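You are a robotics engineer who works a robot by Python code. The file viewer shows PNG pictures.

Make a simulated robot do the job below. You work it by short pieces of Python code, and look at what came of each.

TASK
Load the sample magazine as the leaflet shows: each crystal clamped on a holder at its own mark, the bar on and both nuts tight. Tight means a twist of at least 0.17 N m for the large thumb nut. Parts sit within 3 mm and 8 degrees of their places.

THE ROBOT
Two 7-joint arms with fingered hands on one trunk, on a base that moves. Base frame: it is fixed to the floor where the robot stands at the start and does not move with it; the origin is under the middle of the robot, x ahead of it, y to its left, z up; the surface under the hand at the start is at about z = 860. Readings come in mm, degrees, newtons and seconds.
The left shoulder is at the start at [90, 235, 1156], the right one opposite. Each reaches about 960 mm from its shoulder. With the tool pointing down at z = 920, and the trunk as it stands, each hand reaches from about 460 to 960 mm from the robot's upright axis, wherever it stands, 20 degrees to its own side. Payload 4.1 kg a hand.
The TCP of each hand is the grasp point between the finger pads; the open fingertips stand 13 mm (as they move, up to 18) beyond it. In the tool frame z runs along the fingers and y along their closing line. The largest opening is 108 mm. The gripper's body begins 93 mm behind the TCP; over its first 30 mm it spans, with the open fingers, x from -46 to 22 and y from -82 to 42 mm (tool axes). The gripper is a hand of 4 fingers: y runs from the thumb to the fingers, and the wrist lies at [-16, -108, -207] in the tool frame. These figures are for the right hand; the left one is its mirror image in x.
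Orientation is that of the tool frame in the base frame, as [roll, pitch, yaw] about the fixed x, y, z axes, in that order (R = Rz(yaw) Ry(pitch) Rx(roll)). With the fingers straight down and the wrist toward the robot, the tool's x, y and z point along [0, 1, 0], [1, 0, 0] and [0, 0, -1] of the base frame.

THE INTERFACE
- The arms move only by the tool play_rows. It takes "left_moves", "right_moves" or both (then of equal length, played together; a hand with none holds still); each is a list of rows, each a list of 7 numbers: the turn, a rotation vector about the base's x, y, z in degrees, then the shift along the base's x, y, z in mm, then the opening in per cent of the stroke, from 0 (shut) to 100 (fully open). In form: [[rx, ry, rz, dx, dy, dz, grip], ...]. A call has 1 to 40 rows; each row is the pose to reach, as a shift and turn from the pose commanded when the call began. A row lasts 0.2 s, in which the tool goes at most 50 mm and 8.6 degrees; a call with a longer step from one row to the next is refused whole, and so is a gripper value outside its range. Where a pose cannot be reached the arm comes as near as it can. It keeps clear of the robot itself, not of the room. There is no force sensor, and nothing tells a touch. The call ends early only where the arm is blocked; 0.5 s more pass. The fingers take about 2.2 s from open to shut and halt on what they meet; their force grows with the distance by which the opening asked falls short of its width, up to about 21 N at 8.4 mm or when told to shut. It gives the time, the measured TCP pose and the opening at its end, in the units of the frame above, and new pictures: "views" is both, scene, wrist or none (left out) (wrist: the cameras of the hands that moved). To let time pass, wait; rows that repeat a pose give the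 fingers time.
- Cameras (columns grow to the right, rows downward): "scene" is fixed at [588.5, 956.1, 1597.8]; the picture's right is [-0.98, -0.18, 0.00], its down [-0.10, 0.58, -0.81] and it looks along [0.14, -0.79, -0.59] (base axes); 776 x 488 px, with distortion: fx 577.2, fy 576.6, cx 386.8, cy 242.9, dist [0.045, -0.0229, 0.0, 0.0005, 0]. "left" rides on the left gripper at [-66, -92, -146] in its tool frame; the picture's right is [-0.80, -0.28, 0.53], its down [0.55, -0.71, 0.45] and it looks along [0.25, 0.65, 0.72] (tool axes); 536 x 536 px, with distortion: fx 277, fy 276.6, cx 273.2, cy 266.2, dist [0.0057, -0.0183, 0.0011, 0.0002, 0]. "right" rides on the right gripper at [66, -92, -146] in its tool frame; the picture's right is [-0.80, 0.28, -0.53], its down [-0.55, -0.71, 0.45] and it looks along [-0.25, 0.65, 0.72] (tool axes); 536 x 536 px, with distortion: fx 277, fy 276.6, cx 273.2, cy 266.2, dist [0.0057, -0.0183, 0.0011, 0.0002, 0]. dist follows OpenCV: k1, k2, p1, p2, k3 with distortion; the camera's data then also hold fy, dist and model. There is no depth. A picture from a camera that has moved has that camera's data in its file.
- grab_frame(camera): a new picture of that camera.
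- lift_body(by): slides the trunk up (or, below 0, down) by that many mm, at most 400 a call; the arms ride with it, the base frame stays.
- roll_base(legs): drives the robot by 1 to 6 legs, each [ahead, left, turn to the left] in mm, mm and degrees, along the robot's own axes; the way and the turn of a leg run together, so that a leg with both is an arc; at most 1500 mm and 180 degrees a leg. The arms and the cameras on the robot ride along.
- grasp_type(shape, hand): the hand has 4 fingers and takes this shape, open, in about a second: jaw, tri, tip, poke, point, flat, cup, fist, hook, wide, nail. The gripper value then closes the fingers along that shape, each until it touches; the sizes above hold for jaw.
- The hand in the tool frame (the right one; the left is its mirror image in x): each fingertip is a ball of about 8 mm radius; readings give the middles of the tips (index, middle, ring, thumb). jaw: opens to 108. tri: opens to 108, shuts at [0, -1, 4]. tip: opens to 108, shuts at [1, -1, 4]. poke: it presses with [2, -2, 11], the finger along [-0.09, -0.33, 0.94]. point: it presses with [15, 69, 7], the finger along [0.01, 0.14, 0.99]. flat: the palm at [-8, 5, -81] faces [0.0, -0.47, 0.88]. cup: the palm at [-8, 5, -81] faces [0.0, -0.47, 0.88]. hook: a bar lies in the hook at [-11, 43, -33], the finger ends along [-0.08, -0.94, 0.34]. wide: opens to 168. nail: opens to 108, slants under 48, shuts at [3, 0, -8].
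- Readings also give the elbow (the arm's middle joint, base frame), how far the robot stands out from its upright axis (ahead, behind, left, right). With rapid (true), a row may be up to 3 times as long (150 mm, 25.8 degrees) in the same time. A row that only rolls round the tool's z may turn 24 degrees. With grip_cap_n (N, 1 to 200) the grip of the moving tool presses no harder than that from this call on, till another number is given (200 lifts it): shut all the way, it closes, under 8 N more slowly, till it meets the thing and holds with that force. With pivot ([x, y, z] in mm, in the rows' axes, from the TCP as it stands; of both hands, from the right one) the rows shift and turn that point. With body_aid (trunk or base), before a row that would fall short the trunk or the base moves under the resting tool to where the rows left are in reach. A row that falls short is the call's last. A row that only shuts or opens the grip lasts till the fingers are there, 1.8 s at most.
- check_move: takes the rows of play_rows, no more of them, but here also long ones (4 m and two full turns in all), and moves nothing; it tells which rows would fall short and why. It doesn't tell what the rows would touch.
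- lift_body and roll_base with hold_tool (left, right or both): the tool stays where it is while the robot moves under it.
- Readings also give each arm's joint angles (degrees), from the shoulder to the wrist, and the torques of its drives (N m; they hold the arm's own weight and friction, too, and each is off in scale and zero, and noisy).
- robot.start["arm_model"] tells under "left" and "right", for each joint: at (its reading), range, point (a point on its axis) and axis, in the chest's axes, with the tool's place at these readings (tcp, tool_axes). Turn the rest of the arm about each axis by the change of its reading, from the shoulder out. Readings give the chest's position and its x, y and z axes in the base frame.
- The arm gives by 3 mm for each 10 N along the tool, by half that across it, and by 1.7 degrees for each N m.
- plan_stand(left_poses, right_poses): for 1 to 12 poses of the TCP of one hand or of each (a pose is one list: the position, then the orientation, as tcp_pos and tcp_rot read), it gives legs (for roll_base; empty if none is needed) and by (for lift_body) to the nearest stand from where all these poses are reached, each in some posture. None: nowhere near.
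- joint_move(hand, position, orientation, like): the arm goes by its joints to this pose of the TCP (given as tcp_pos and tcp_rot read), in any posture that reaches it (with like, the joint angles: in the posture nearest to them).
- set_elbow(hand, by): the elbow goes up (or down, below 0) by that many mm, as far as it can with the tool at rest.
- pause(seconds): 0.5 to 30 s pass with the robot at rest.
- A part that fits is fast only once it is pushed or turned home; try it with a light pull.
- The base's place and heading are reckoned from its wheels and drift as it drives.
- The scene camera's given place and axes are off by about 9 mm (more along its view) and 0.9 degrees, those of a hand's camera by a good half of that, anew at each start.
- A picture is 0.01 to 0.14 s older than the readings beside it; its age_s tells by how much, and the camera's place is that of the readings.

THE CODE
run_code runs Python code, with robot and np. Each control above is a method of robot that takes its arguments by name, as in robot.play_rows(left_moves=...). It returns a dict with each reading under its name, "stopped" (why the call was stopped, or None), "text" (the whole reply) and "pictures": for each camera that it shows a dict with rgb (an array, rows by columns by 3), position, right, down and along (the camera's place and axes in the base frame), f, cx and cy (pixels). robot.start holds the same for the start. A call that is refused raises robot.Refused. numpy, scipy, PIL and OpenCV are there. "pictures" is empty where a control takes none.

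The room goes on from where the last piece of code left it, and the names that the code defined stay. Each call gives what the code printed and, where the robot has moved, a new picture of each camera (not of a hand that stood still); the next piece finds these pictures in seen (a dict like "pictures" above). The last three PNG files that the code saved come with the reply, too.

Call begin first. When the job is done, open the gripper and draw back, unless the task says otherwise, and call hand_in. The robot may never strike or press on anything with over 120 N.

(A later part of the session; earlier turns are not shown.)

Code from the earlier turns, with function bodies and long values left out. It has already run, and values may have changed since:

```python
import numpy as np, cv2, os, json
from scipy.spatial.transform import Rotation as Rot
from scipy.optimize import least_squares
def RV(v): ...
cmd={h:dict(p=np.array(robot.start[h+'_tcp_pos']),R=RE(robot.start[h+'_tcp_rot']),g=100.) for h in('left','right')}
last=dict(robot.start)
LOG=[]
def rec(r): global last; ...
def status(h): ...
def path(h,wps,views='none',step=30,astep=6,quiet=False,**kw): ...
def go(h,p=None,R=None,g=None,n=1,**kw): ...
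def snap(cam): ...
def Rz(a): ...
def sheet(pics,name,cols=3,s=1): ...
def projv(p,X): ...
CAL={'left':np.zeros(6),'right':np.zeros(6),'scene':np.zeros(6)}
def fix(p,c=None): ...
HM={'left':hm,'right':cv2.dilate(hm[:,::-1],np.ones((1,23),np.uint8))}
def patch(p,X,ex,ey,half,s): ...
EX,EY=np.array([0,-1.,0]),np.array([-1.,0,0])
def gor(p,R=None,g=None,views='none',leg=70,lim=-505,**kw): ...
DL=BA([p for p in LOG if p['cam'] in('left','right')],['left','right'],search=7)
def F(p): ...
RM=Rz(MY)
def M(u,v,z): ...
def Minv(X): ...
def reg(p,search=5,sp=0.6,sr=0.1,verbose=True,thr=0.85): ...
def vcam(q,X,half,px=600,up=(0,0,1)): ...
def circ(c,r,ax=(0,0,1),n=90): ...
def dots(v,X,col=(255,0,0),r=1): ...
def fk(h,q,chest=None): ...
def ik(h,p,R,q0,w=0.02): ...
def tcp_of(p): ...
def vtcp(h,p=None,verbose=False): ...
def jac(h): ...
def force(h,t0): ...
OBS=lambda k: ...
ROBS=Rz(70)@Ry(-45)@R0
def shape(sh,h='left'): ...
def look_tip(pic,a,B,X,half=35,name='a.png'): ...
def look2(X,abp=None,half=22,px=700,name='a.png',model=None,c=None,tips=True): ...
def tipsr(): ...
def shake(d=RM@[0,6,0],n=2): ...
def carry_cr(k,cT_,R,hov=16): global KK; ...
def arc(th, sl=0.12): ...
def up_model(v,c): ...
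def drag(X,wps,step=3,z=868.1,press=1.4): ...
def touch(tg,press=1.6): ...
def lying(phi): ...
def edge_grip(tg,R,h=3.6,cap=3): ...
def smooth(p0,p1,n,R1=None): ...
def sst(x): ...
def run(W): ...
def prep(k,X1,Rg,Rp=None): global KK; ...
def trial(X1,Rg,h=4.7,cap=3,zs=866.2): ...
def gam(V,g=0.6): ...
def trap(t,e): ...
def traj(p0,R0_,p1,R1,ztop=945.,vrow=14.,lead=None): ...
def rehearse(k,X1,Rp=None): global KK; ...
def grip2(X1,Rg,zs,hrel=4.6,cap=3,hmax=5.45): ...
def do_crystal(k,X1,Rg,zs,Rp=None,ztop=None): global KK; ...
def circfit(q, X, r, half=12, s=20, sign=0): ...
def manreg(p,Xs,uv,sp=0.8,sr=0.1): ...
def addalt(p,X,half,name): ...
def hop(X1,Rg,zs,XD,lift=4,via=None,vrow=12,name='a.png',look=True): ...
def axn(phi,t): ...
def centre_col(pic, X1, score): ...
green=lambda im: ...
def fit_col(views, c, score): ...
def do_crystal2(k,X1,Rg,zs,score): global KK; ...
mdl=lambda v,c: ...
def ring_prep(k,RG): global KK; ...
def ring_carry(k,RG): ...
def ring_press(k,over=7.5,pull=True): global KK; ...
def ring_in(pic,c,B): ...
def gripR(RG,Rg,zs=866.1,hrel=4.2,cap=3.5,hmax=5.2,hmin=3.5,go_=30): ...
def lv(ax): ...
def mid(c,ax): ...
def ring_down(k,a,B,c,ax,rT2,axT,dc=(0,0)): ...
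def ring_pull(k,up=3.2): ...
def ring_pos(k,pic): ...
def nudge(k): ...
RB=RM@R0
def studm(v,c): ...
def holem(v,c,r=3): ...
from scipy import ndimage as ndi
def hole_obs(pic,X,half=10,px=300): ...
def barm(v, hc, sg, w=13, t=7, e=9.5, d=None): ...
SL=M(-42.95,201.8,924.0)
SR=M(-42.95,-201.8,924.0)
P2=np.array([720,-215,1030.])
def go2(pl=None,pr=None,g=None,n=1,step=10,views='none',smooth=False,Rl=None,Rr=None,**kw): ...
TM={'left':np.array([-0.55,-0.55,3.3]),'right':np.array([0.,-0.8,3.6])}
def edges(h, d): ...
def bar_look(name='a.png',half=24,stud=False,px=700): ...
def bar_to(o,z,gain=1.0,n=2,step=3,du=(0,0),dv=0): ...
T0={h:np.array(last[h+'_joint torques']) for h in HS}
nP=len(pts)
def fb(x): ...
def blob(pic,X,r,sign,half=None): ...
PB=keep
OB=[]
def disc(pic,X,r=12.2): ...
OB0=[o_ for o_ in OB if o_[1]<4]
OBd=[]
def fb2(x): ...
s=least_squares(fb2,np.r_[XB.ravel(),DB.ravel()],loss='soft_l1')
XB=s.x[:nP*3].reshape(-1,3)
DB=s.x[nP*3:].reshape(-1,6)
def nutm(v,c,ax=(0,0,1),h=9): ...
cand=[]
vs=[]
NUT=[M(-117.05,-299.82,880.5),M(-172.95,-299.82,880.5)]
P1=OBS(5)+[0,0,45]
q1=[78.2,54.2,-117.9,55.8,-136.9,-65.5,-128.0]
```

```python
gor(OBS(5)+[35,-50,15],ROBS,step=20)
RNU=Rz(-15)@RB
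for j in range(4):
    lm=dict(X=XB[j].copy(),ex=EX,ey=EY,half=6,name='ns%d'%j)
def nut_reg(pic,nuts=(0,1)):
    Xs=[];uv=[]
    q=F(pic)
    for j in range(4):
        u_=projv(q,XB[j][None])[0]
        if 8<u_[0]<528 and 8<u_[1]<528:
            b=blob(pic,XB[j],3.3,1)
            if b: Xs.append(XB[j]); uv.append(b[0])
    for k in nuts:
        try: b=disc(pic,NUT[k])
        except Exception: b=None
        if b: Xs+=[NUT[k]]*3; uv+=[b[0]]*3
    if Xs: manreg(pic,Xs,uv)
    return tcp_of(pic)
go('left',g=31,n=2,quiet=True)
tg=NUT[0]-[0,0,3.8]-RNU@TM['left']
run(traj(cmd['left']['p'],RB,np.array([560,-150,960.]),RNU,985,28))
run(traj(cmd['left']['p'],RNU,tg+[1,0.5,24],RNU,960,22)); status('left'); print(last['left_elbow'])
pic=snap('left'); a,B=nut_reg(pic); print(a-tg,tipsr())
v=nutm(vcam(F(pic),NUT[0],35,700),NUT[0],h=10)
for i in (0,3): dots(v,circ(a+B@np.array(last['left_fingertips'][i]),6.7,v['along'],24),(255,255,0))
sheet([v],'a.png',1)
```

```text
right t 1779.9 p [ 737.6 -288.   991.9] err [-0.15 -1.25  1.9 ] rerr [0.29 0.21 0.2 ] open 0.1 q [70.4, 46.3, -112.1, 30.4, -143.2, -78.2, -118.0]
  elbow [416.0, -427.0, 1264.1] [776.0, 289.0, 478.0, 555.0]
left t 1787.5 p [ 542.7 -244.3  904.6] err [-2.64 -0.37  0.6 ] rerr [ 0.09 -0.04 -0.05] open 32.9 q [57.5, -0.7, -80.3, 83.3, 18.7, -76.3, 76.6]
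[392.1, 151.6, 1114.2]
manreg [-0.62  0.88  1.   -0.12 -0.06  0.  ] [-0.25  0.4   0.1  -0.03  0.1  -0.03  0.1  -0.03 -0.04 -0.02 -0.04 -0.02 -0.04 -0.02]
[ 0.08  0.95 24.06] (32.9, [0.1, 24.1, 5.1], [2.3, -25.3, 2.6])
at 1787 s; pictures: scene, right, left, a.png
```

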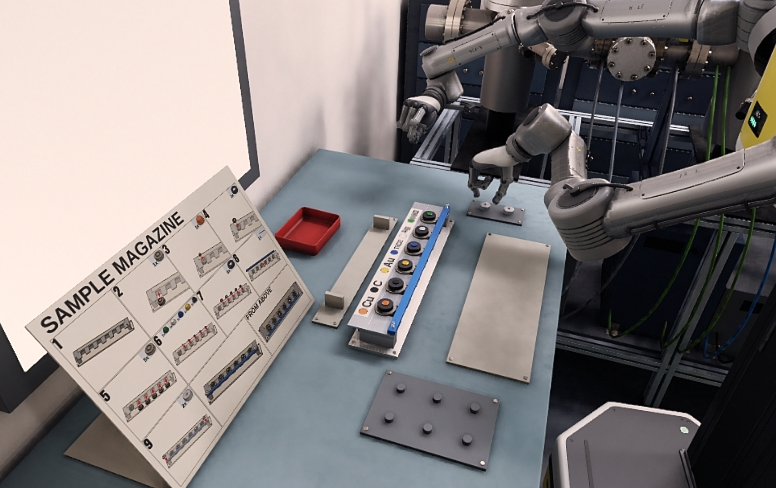

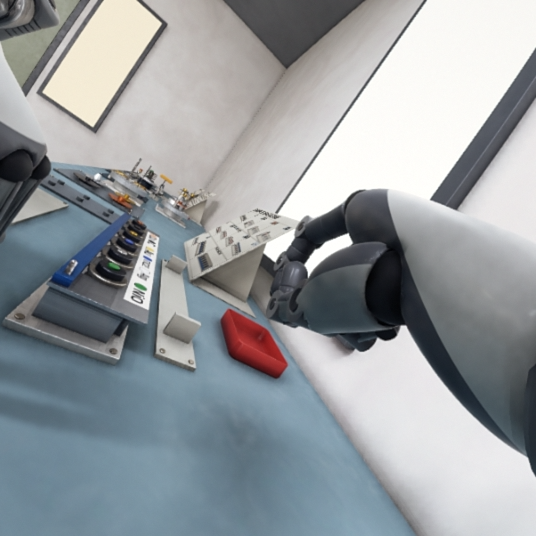

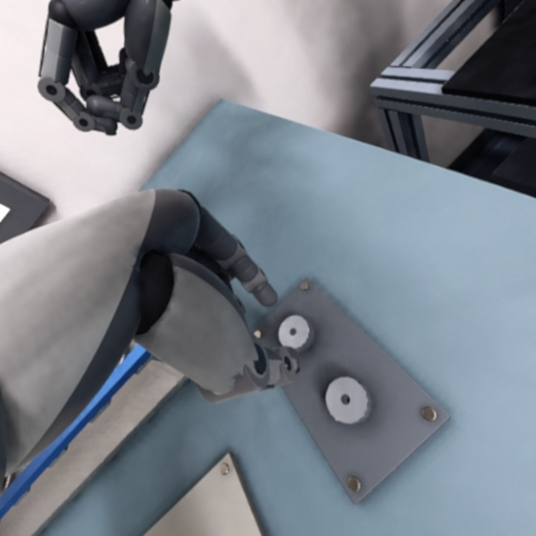

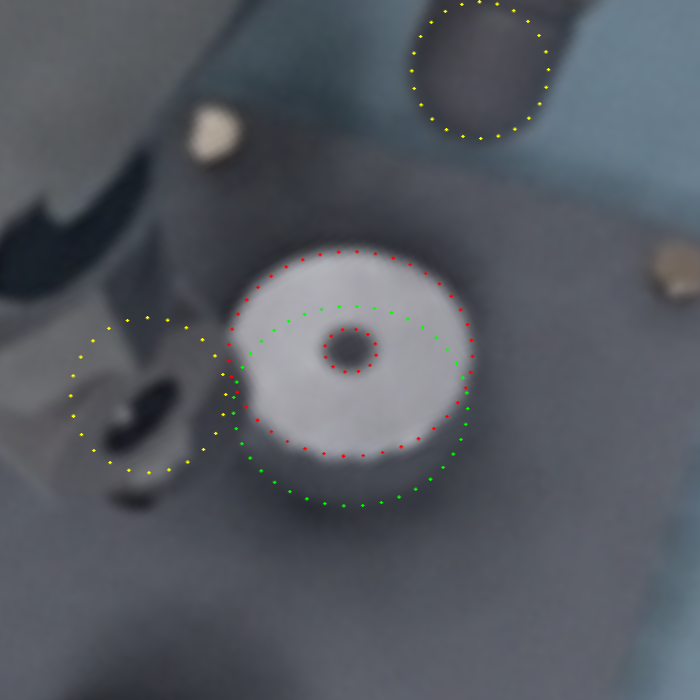

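```python
TMN=np.array([0.,-0.75,3.6])
def nut_pick(k,nuts):
    global HN
    tg=NUT[k]-[0,0,3.6]-RNU@TMN
    pic=snap('left'); a,B=nut_reg(pic,nuts)
    go('left',cmd['left']['p']+(tg+[0,0,8]-a)*[.7,.7,1],step=5,quiet=True)
    pic=snap('left'); a,B=nut_reg(pic,nuts); print('near',a-tg)
    go('left',cmd['left']['p']+(tg-a)*[.7,.7,1],step=3,quiet=True)
    for it in range(3):
        pic=snap('left'); a,B=nut_reg(pic,nuts); print('at',a-tg)
        if np.abs(a-tg).max()<0.5 or it==2: break
        go('left',cmd['left']['p']+(tg-a)*.7,n=2,quiet=True)
    go('left',g=25,n=2,quiet=True,grip_cap_n=6); go('left',g=0,quiet=True,grip_cap_n=6); rec(robot.pause(seconds=0.5))
    pic=snap('left'); a,B=nut_reg(pic,[j for j in nuts if j!=k]); print('shut',a-tg,tipsr())
    return a,B,pic
def nut_top(pic,c,excl=None,ax=None):
    # bright top disc: edge points, skipping the thumb's side; centre at the height of c
    q=F(pic); c=np.array(c,float); s=14; half=17
    for it in range(3):
        im,ok=patch(q,c,EX,EY,half,s); g=cv2.GaussianBlur(im.astype(np.float32).mean(2),(0,0),3); c0=half*s; E=[]
        for th in np.radians(np.arange(0,360,6)):
            n=np.array([np.cos(th),np.sin(th)]); d3=n[0]*EX+n[1]*EY
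            if excl is not None and d3@excl[0]>np.cos(np.radians(excl[1])): continue
            t=np.arange((12.2-1.8)*s,(12.2+1.8)*s); Q=(c0+t[:,None]*n).astype(np.float32)
            d=-np.gradient(cv2.remap(g,Q[None,:,0],Q[None,:,1],cv2.INTER_LINEAR)[0]); j=d.argmax()
            if 0<j<len(t)-1 and d[j]>0.3: E.append((Q[j]-c0)/s)
        E=np.array(E); r_=least_squares(lambda x:np.r_[np.linalg.norm(E-x[:2],axis=1)-x[2],(x[2]-12.25)*1.],[0,0,12.2],loss='cauchy',f_scale=.12); x=r_.x
        c=c+x[0]*EX+x[1]*EY
    return c,round(x[2],2),len(E),round(float(np.median(np.abs(r_.fun))),2)
a,B,pic=nut_pick(0,(0,1))
c=nut_top(pic,NUT[0],excl=(B@np.array([.5,-.87,0]),65)); print(c,c[0]-NUT[0])
HN=B.T@(c[0]-a); print('in hand',HN)
v=nutm(vcam(F(pic),NUT[0],30,700),c[0],h=10)
for i in (0,3): dots(v,circ(a+B@np.array(last['left_fingertips'][i]),6.7,v['along'],24),(255,255,0))
sheet([v],'a.png',1)
```

```text
manreg [-0.68  0.85  0.87 -0.11 -0.05  0.02] [-0.23  0.47  0.11 -0.04  0.11 -0.04  0.11 -0.04 -0.05 -0.01 -0.05 -0.01 -0.05 -0.01]
manreg [-0.37  0.36  0.13  0.05  0.05  0.04] [-0.01 -0.47  0.07  0.06  0.07  0.06  0.07  0.06 -0.05  0.   -0.05  0.   -0.05  0.  ]
near [-0.15 -0.06  8.54]
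manreg [-0.97  0.58  1.09 -0.03 -0.04  0.04] [-0.74  0.43  0.1  -0.11  0.1  -0.11  0.1  -0.11 -0.03  0.04 -0.03  0.04 -0.03  0.04]
at [-0.08  0.42 -0.33]
manreg [-0.42  0.46  0.78 -0.09 -0.36 -0.19] [-0.29  0.11  0.04 -0.02  0.04 -0.02  0.04 -0.02]
shut [-0.05  0.74  0.37] (24.4, [-0.8, 17.1, 3.1], [1.1, -19.1, 1.8])
(array([ 543.57, -244.37,  880.5 ]), np.float64(12.46), 38, 0.11) [-0.05  0.35  0.  ]
in hand [-0.36 -0.6   0.37]
at 1792 s; pictures: scene, left, a.png
```

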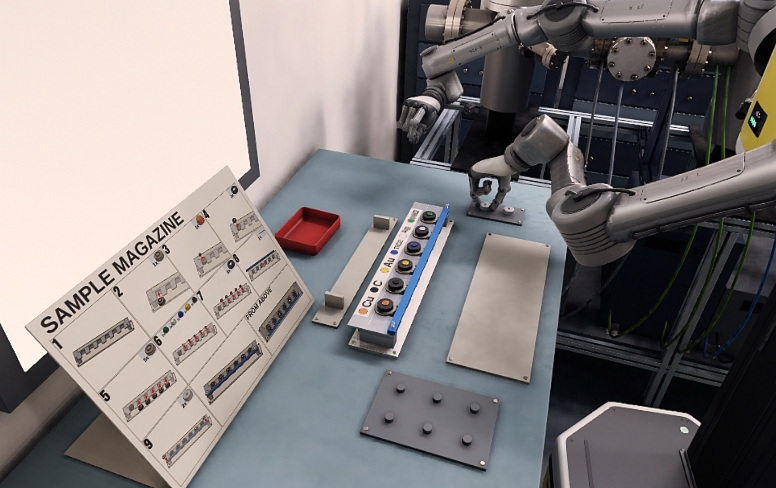

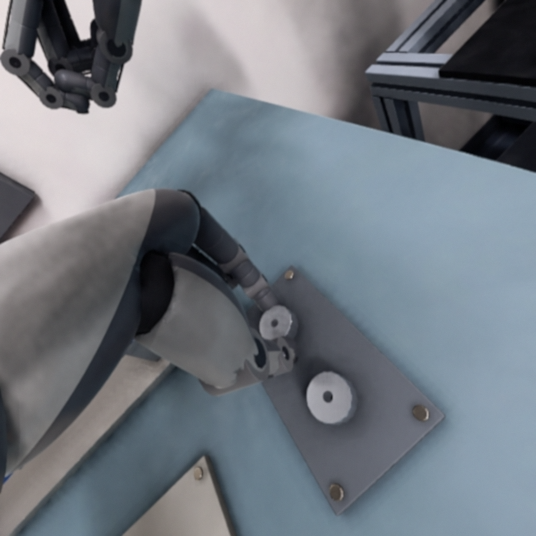

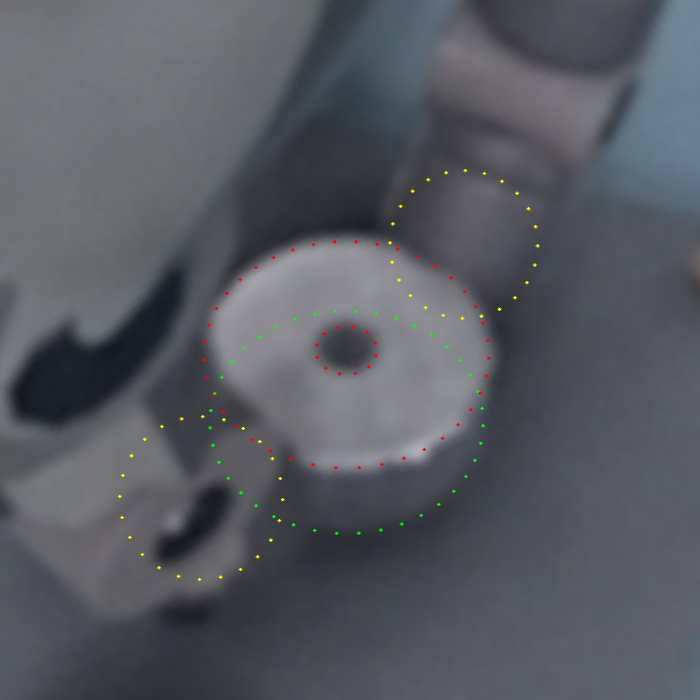

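```python
def nut_hole(pic,c):
    q=F(pic); im,ok=patch(q,np.array(c,float),EX,EY,7,14); g=cv2.GaussianBlur(im.astype(np.float32).mean(2),(0,0),3); n=g.shape[0]; c0=n//2; yy,xx=np.mgrid[:n,:n]
    gs=cv2.GaussianBlur(g,(0,0),12); gs[np.hypot(yy-c0,xx-c0)>3*14]=1e9; j=np.unravel_index(gs.argmin(),gs.shape); d=np.hypot(yy-j[0],xx-j[1])/14
    lo=np.median(g[d<1.3]); hi=np.median(g[(d>3.4)&(d<4.2)]); m=ndi.binary_fill_holes((g<(lo+hi)/2)&(d<3.8)); cy,cx=ndi.center_of_mass(m)
    return np.array(c)+(cx-c0)/14*EX+(cy-c0)/14*EY, round(float(np.sqrt(m.sum()/np.pi)/14),2)
def inhand(pic):
    a,B=tcp_of(pic); c=a+B@HN; h_,r=nut_hole(pic,c); t_=nut_top(pic,c,excl=(B@np.array([.5,-.87,0]),65))
    print('  inhand hole',np.round(B.T@(h_-c),2)[:2],r,'disc',np.round(B.T@(t_[0]-c),2)[:2],t_[1:],tipsr())
inhand(pic)
go('left',cmd['left']['p']+[0,0,4],step=1.5,quiet=True); pic=snap('left'); inhand(pic)
RS=Rz(20)@RB
tg=SR+[0,0,10+8]-RS@HN
run(traj(cmd['left']['p'],RNU,tg+[1,0.5,0],RS,948,13,lead=5))
gor(OBS(5)+[10,-60,-20],ROBS,step=20)
a,B,pic=vtcp('left',verbose=True); inhand(pic); print('nut-stud',RM.T@(a+B@HN-SR)); status('left')
pr=snap('right'); reg(pr)
vs=[]
for p in (pic,pr):
    v=vcam(F(p),SR+[0,0,4],30,700); nutm(v,a+B@HN,h=10); dots(v,circ(SR,2.5,n=16),(255,255,0)); barm(v,np.r_[SR[:2],911.4],-1,14,7,10); vs.append(v)
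sheet(vs,'a.png',2)
```

```text
inhand hole [0.16 0.24] 2.51 disc [-0.02 -0.04] (np.float64(12.46), 38, 0.1) (24.4, [-0.8, 17.1, 3.1], [1.1, -19.1, 1.8])
  inhand hole [0.09 0.18] 2.51 disc [-0.   -0.13] (np.float64(12.45), 38, 0.1) (24.5, [-0.8, 17.1, 3.1], [1.1, -19.1, 1.8])
right t 1799.0 p [ 713.3 -297.4  954.8] err [ 0.55 -0.65 -0.2 ] rerr [0.29 0.21 0.2 ] open 0.1 q [67.0, 47.0, -111.7, 32.1, -142.8, -78.3, -122.0]
  elbow [400.3, -434.3, 1246.6] [751.0, 289.0, 311.0, 566.0]
reg 1166 5 rms 0.39 [-0.33  0.27  1.66  0.06 -0.1  -0.01]
  inhand hole [ 0. -0.] 2.55 disc [-0.35 -0.14] (np.float64(12.62), 28, 0.12) (23.7, [-0.8, 17.1, 3.1], [0.6, -19.0, 4.1])
nut-stud [ 0.07  1.58 17.82]
left t 1799.0 p [ 629.8 -157.1  942.3] err [-2.12 -0.34 -0.07] rerr [ 0.02 -0.1  -0.05] open 23.7 q [58.3, 0.4, -69.7, 78.2, 16.7, -94.6, 92.9]
reg 1167 too few
at 1799 s; pictures: scene, right, left, a.png
```

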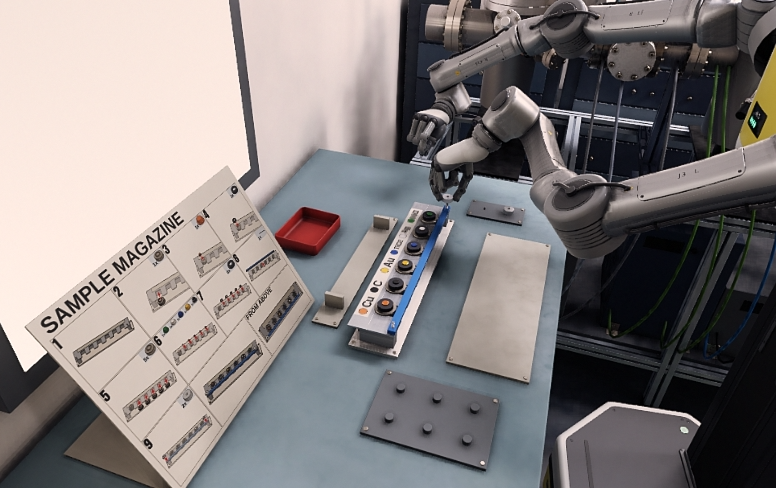

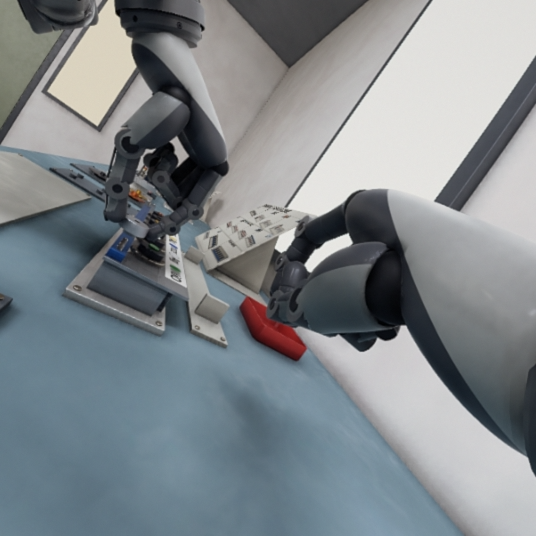

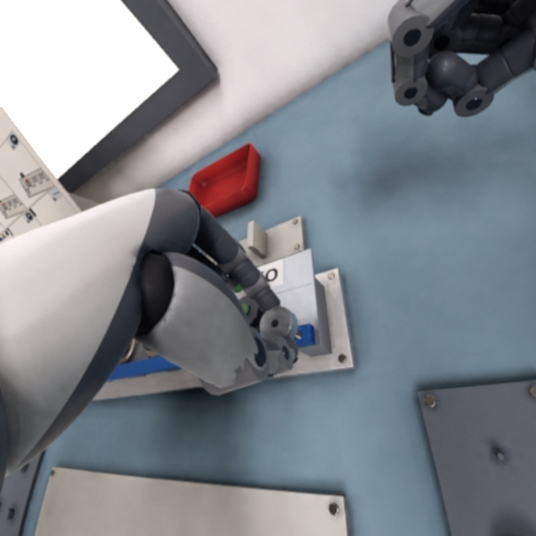

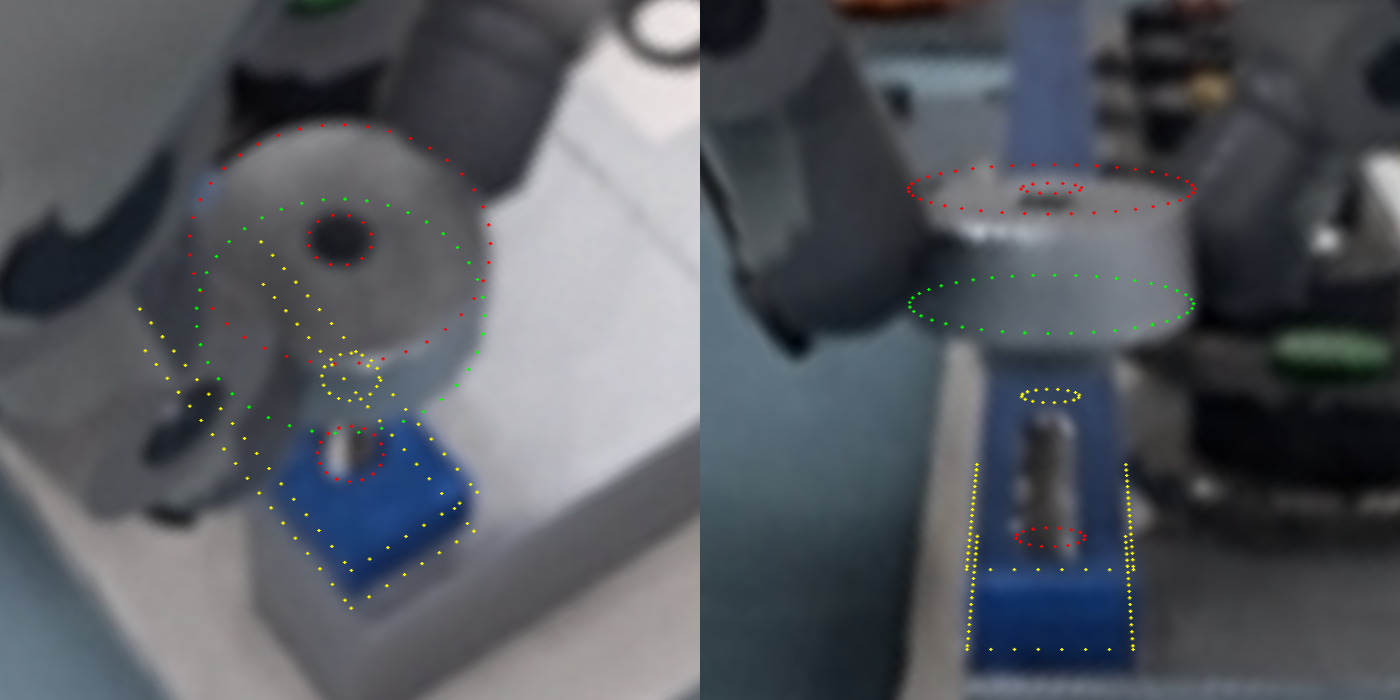

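```python
def avg(h,n=3):
    ps=[snap(h) for _ in range(n)]; p=ps[-1]; p['rgb']=np.mean([q['rgb'].astype(np.float32) for q in ps],0).round().astype(np.uint8); return p
pr=avg('right',2)
q=F(pr)
v=vcam(q,SR+[0,0,4],22,900); gam([v],0.7)
v2=vcam(q,M(0,-215,885),75,900)
dots(v2,[M(-50,-214.3,904.4),M(35,-214.3,904.4),M(-50,-211.8,911.4),M(-36,-211.8,911.4),[618.9,-172.2,868.3]],r=2)
sheet([v,v2],'a.png',2)
```

```text
at 1799 s; pictures: a.png
```

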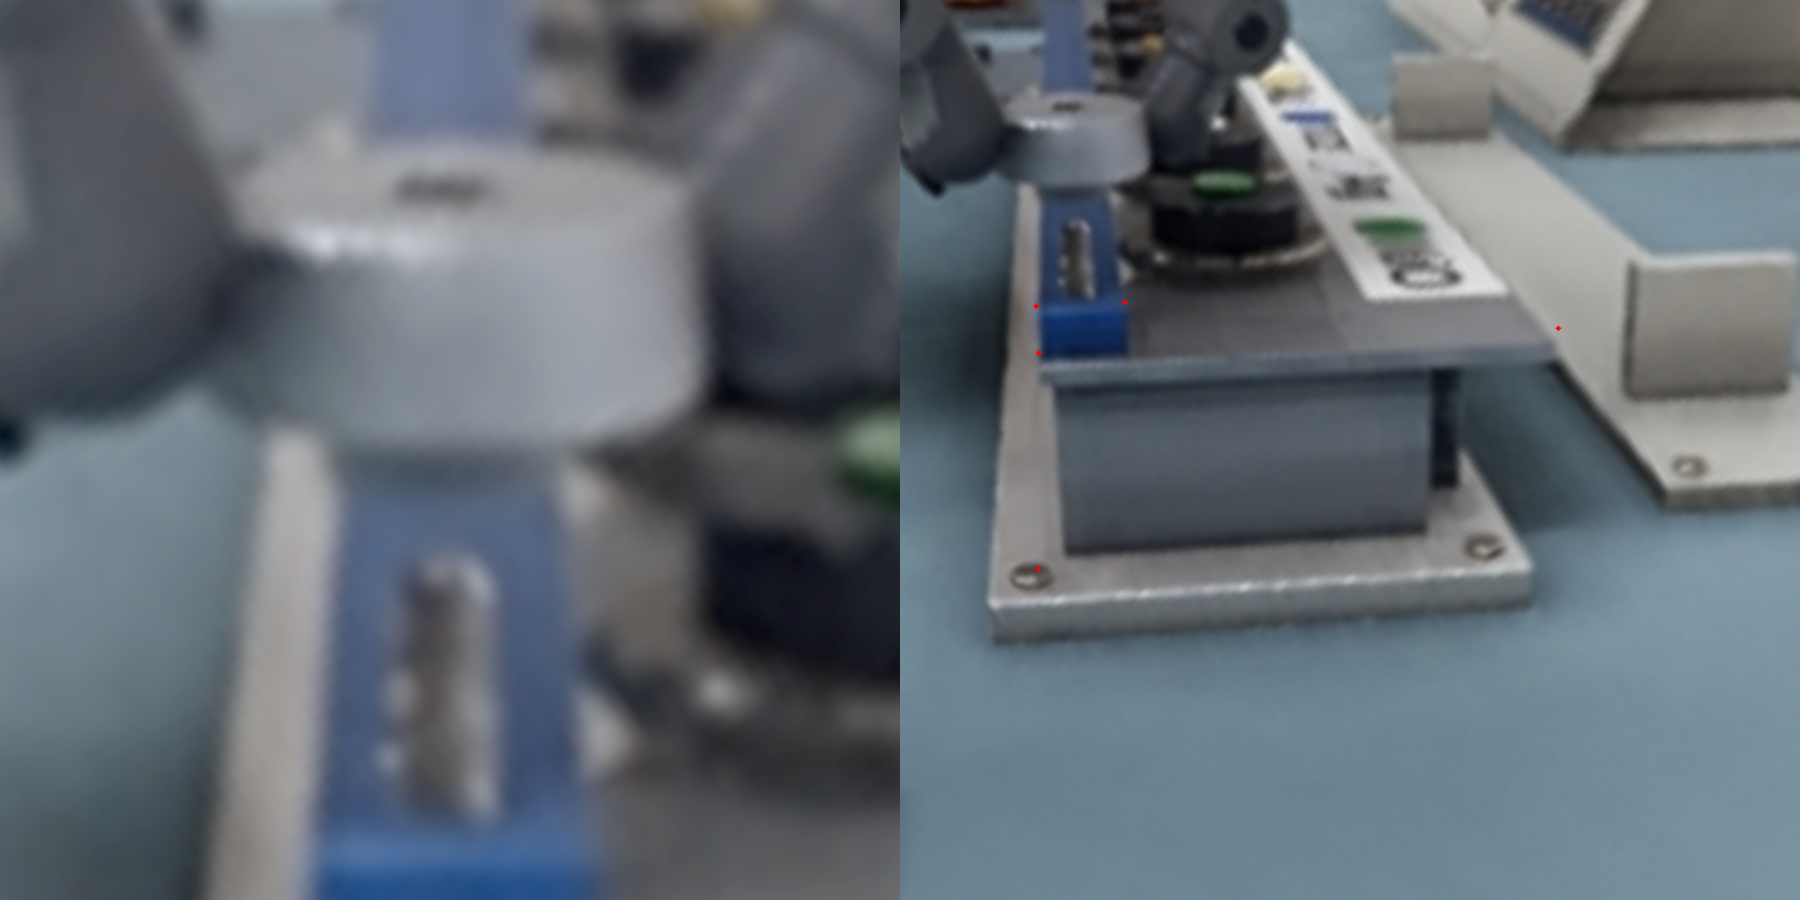

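```python
def nut_look(S,sg,name='a.png',half=20,px=800,zc=2,obs=True,reg_=True):
    a,B,pic=vtcp('left'); c=a+B@HN; vs=[]
    print('nut-stud',np.round(RM.T@(c-S),2),'read',np.round(RM.T@(pic['tp']+pic['tR']@HN-S),2),'F',np.round(RM.T@force('left',T0['left']),1),tipsr())
    for p in [pic]+([snap('right')] if obs else []):
        v=vcam(F(p),S+[0,0,zc],half,px); gam([v],0.75)
        if p is pic: dots(v,circ(c,2.6,n=12)); dots(v,circ(c,12.2,n=40)); barm(v,np.r_[S[:2],911.4],sg,14,7,10)
        for y in range(0,px,12): v['rgb'][y:y+3,px//2]=(255,255,0)
        vs.append(v)
    if name: sheet(vs,name,len(vs))
    return a,B,pic
def turn_about(C,dR,dp=(0,0,0),n=2,**kw):
    go('left',C+dR@(cmd['left']['p']-C)+np.array(dp,float),dR@cmd['left']['R'],n=n,quiet=True,**kw)
T0['left']=np.array(last['left_joint torques'])
ax=RS@np.array([1.,0,0])
dR=RV(ax*2.0); print('thumb side rises by',(dR@(RS@[0,-12.,0])-RS@[0,-12.,0])[2])
turn_about(cmd['left']['p']+RS@(HN+[0,0,13.2]),dR,RM@[-0.1,-0.8,-3.6],n=3)
a,B,pic=nut_look(SR,-1)
```

```text
thumb side rises by 0.4187939604300116
nut-stud [ 0.41  0.26 14.61] read [ 0.68 -1.56 15.06] F [ 0.2 -0.2  0.5] (23.7, [-0.8, 17.1, 3.1], [0.6, -19.0, 4.1])
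at 1800 s; pictures: scene, left, a.png
```

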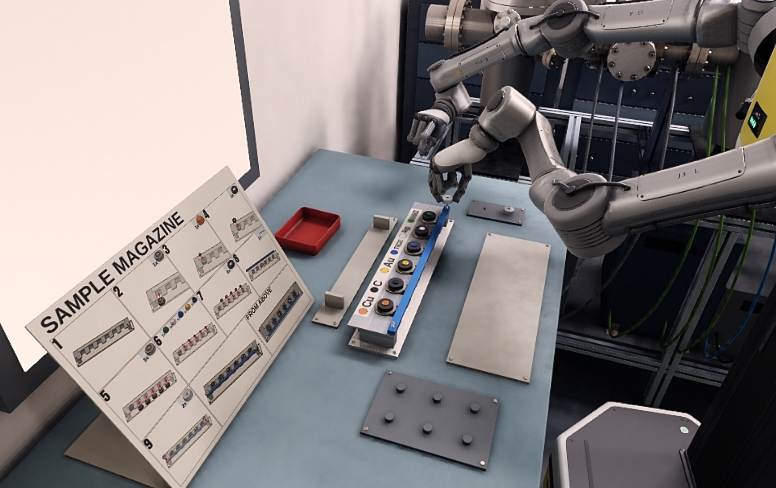

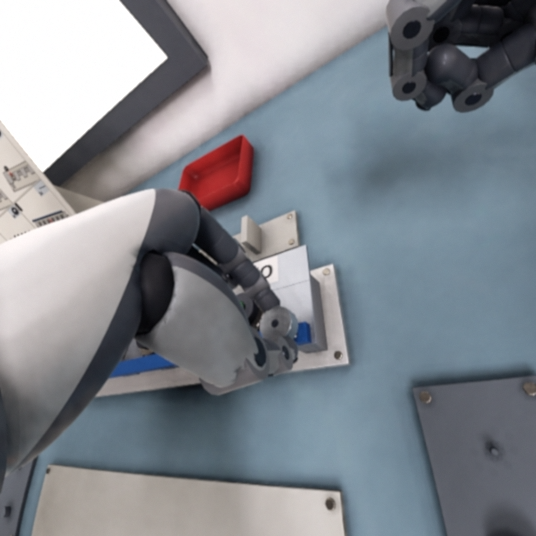

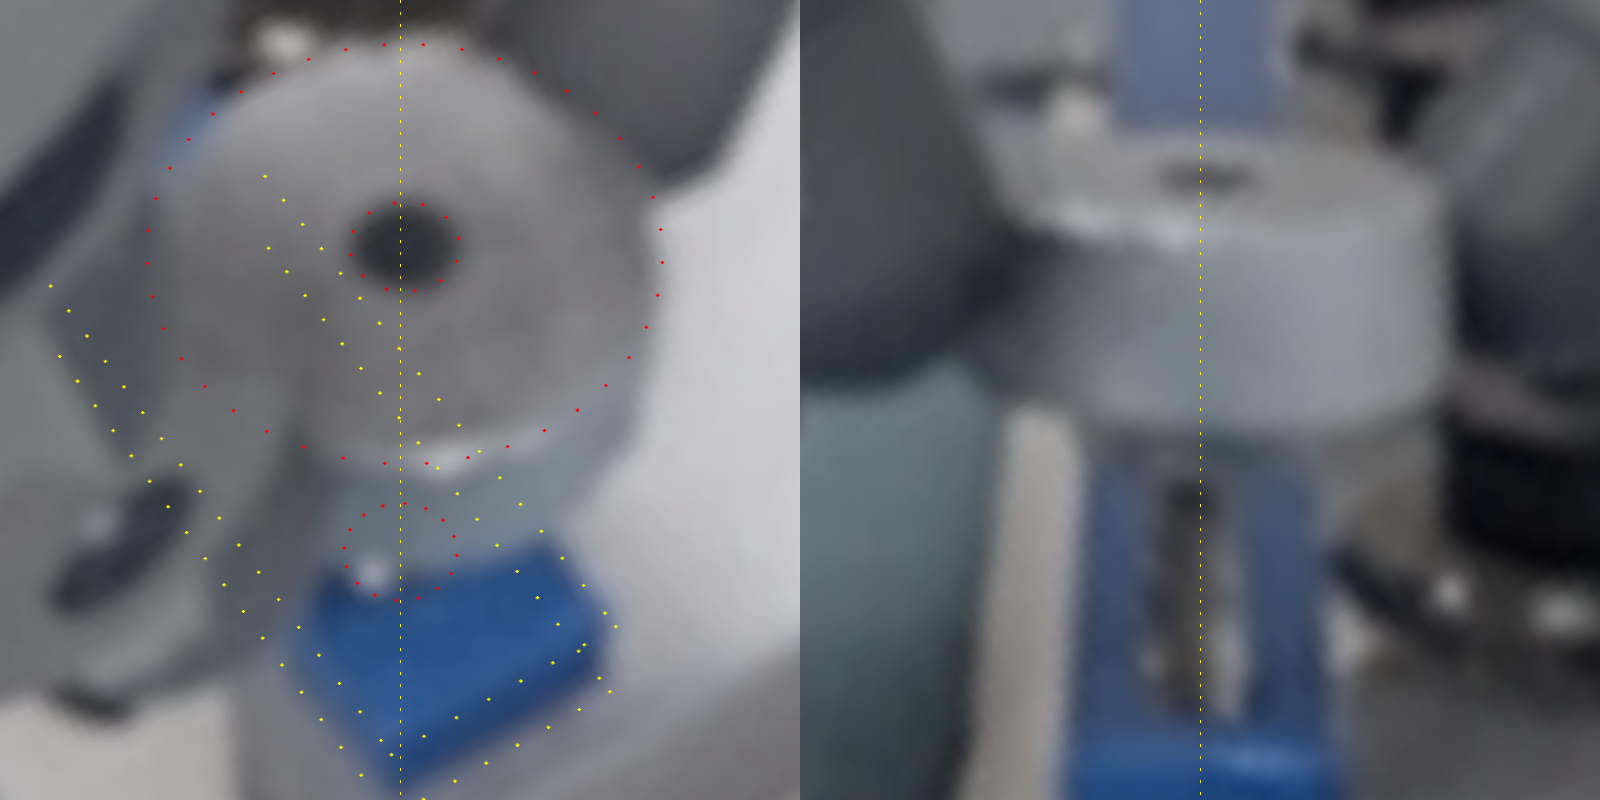

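```python
go('left',cmd['left']['p']+RM@[-0.45,0.15,-1.3],n=2,quiet=True); a,B,pic=nut_look(SR,-1,None,obs=False)
go('left',cmd['left']['p']+[0,0,-1.5],n=2,quiet=True); a,B,pic=nut_look(SR,-1,None,obs=False); inhand(pic)
go('left',cmd['left']['p']+[0,0,-1.2],n=2,quiet=True); a,B,pic=nut_look(SR,-1); inhand(pic)
```

```text
nut-stud [-0.14  0.87 12.47] read [-1.2   0.4  12.86] F [ 0.4  0.3 -0.4] (23.7, [-0.8, 17.1, 3.1], [0.6, -19.0, 4.1])
nut-stud [ 0.08  0.09 11.5 ] read [-1.11 -0.29 11.46] F [ 0.5  0.1 -0.6] (23.6, [-0.8, 17.1, 3.1], [0.6, -19.0, 4.1])
  inhand hole [-0.06 -0.09] 2.5 disc [ 0.08 -0.75] (np.float64(12.38), 31, 0.25) (23.6, [-0.8, 17.1, 3.1], [0.6, -19.0, 4.1])
nut-stud [-0.07  0.79  9.79] read [-1.   -1.09 10.56] F [ 0.9  0.1 -0.7] (23.6, [-0.8, 17.1, 3.1], [0.6, -19.0, 4.1])
  inhand hole [-0.06 -0.11] 2.49 disc [-0.36 -0.25] (np.float64(12.38), 29, 0.08) (23.6, [-0.8, 17.1, 3.1], [0.6, -19.0, 4.1])
at 1803 s; pictures: scene, left, a.png
```

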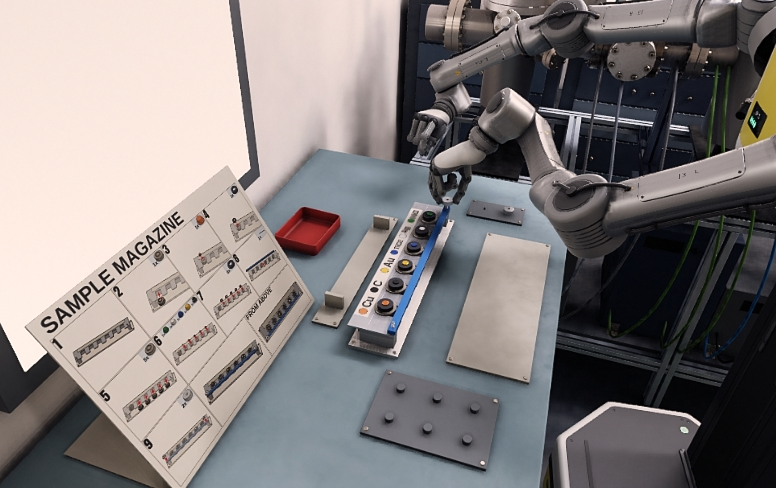

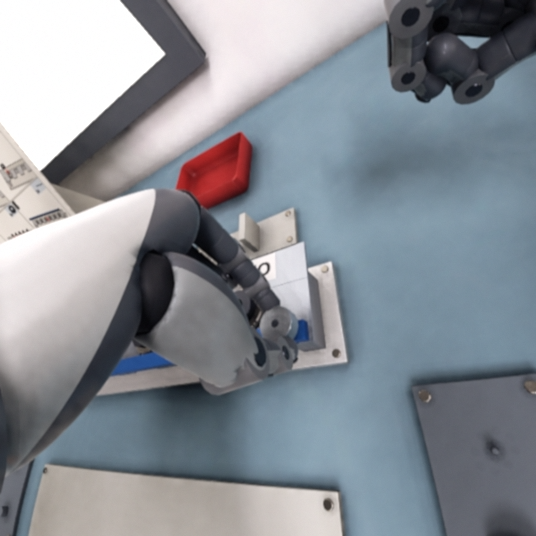

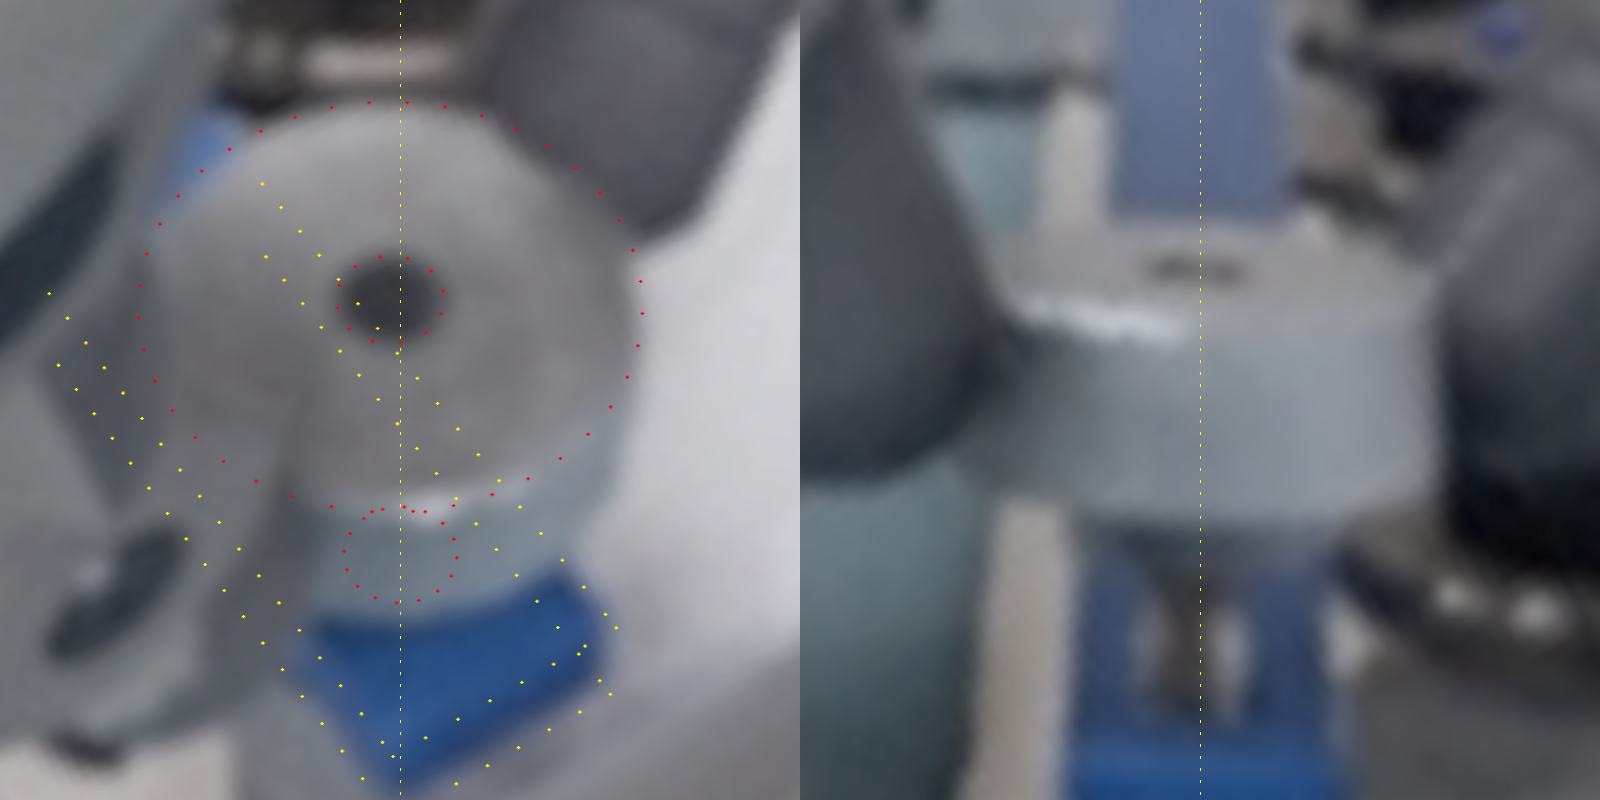

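```python
for i in range(5):
    go('left',cmd['left']['p']+[0,0,-1.2],n=2,quiet=True); a,B,pic=nut_look(SR,-1,None,obs=False); inhand(pic)
    if force('left',T0['left'])[2]>1.8: break
a,B,pic=nut_look(SR,-1)
```

```text
nut-stud [0.17 0.36 8.18] read [-1.49  0.26  9.26] F [ 1.2  0.1 -1.5] (23.6, [-0.8, 17.1, 3.1], [0.6, -19.0, 4.1])
  inhand hole [-0.07 -0.1 ] 2.5 disc [-0.27 -0.38] (np.float64(12.4), 29, 0.15) (23.6, [-0.8, 17.1, 3.1], [0.6, -19.0, 4.1])
nut-stud [0.09 0.88 7.36] read [-0.06  0.86  8.26] F [ 0.4  0.1 -0.4] (23.6, [-0.8, 17.1, 3.1], [0.6, -19.0, 4.1])
  inhand hole [-0.06 -0.1 ] 2.49 disc [-0.39 -0.22] (np.float64(12.39), 29, 0.1) (23.6, [-0.8, 17.1, 3.1], [0.6, -19.0, 4.1])
nut-stud [-0.17  1.33  6.37] read [-0.19  0.34  7.66] F [ 0.6 -0.  -0.5] (23.6, [-0.8, 17.1, 3.1], [0.6, -19.0, 4.1])
  inhand hole [-0.04 -0.05] 2.46 disc [-0.34 -0.11] (np.float64(12.15), 31, 0.16) (23.6, [-0.8, 17.1, 3.1], [0.6, -19.0, 4.1])
nut-stud [0.1  0.83 4.65] read [-0.16  0.14  6.05] F [ 1.8 -0.5 -1.4] (21.5, [-0.8, 17.1, 3.1], [0.6, -19.0, 4.1])
  inhand hole [-0.15 -0.43] 2.5 disc [-0.43 -0.83] (np.float64(12.32), 26, 0.14) (21.5, [-0.8, 17.1, 3.1], [0.6, -19.0, 4.1])
nut-stud [-0.22  0.91  4.14] read [ 0.04 -0.54  5.05] F [-0.1  0.5  1.8] (22.1, [-0.8, 17.1, 3.1], [1.0, -19.0, 2.2])
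  inhand hole [ 0.33 -0.2 ] 2.52 disc [-0.07 -0.45] (np.float64(12.47), 27, 0.17) (22.1, [-0.8, 17.1, 3.1], [1.0, -19.0, 2.2])
nut-stud [-0.24  0.9   4.18] read [ 0.04 -0.54  5.05] F [-0.1  0.5  1.8] (22.1, [-0.8, 17.1, 3.1], [1.0, -19.0, 2.2])
at 1807 s; pictures: scene, left, a.png
```

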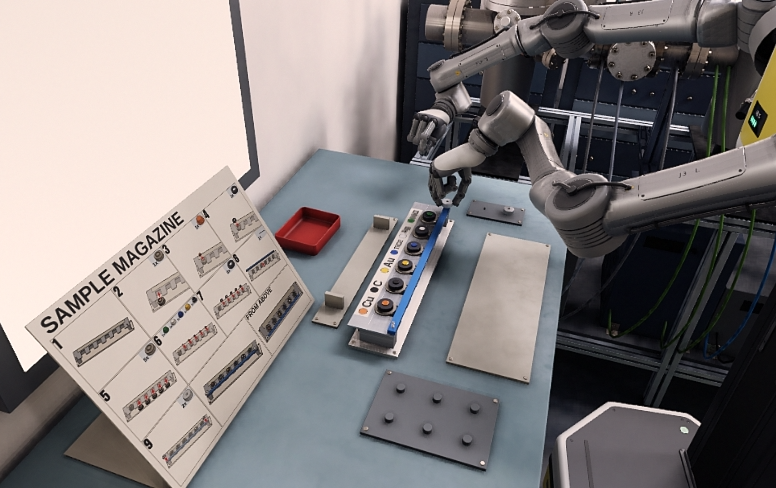

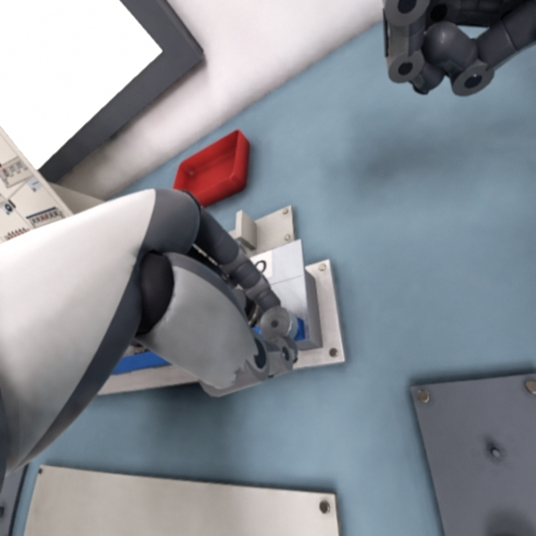

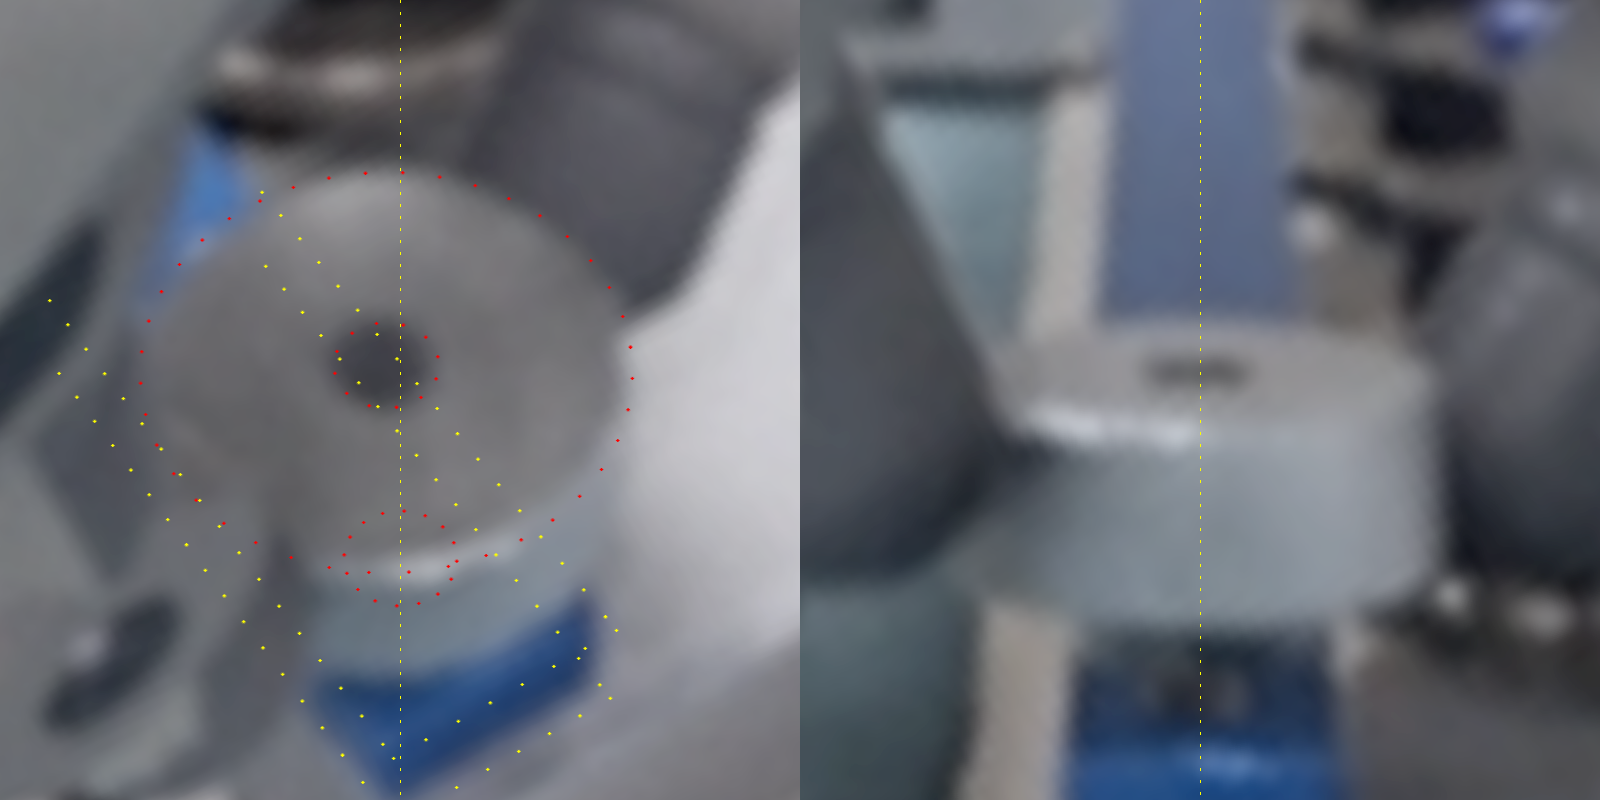

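```python
go('left',cmd['left']['p']+[0,0,-1.0],n=2,quiet=True); a,B,pic=nut_look(SR,-1,None,obs=False); inhand(pic)
OBSH=[]
def nut_h(S,pr=None):
    # height of the nut's top hole in the observer's picture, against the bar's end face
    pr=snap('right') if pr is None else pr
    v=vcam(F(pr),S+[0,0,-2],20,800); OBSH.append(v); return v
nut_h(SR)
def spin(C,deg,dz=0,astep=6.,g=None,**kw):
    p0,Ra=cmd['left']['p'].copy(),cmd['left']['R'].copy(); n=int(np.ceil(abs(deg)/astep))+2; W=[]
    for i in range(1,n+1):
        s=trap(i/n,2/n); dR=Rz(deg*s); W.append(dict(p=C+dR@(p0-C)+[0,0,dz*s],R=dR@Ra,g=g,n=1))
    return path('left',W,step=49,astep=8.55,quiet=True,**kw)
Cc=cmd['left']['p']+cmd['left']['R']@HN
tq0=np.array(last['left_joint torques'])
spin(Cc,-65,dz=0,astep=5)
a,B,pic=nut_look(SR,-1); status('left'); print(np.array(last['left_joint torques'])-tq0)
```

```text
nut-stud [-0.06  0.84  3.94] read [ 0.05 -0.64  4.85] F [0.5 0.9 2.3] (22.0, [-0.8, 17.1, 3.1], [1.0, -18.7, 2.9])
  inhand hole [ 0.53 -0.02] 2.51 disc [ 0.27 -0.34] (np.float64(12.43), 27, 0.14) (22.0, [-0.8, 17.1, 3.1], [1.0, -18.7, 2.9])
nut-stud [ 0.03 -0.5   4.47] read [-1.44 -0.99  4.65] F [-0.9  0.  -1.1] (22.5, [-0.8, 17.1, 3.1], [1.0, -18.7, 2.9])
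left t 1811.7 p [ 629.5 -158.8  929. ] err [-2.38 -0.81  1.26] rerr [ 0.12 -0.16 -0.05] open 22.5 q [63.8, 15.7, -76.2, 85.2, 44.9, -53.7, 35.4]
[ 2.82  4.79  3.32 -1.89 -0.02  0.39  0.  ]
at 1812 s; pictures: scene, left, a.png
```

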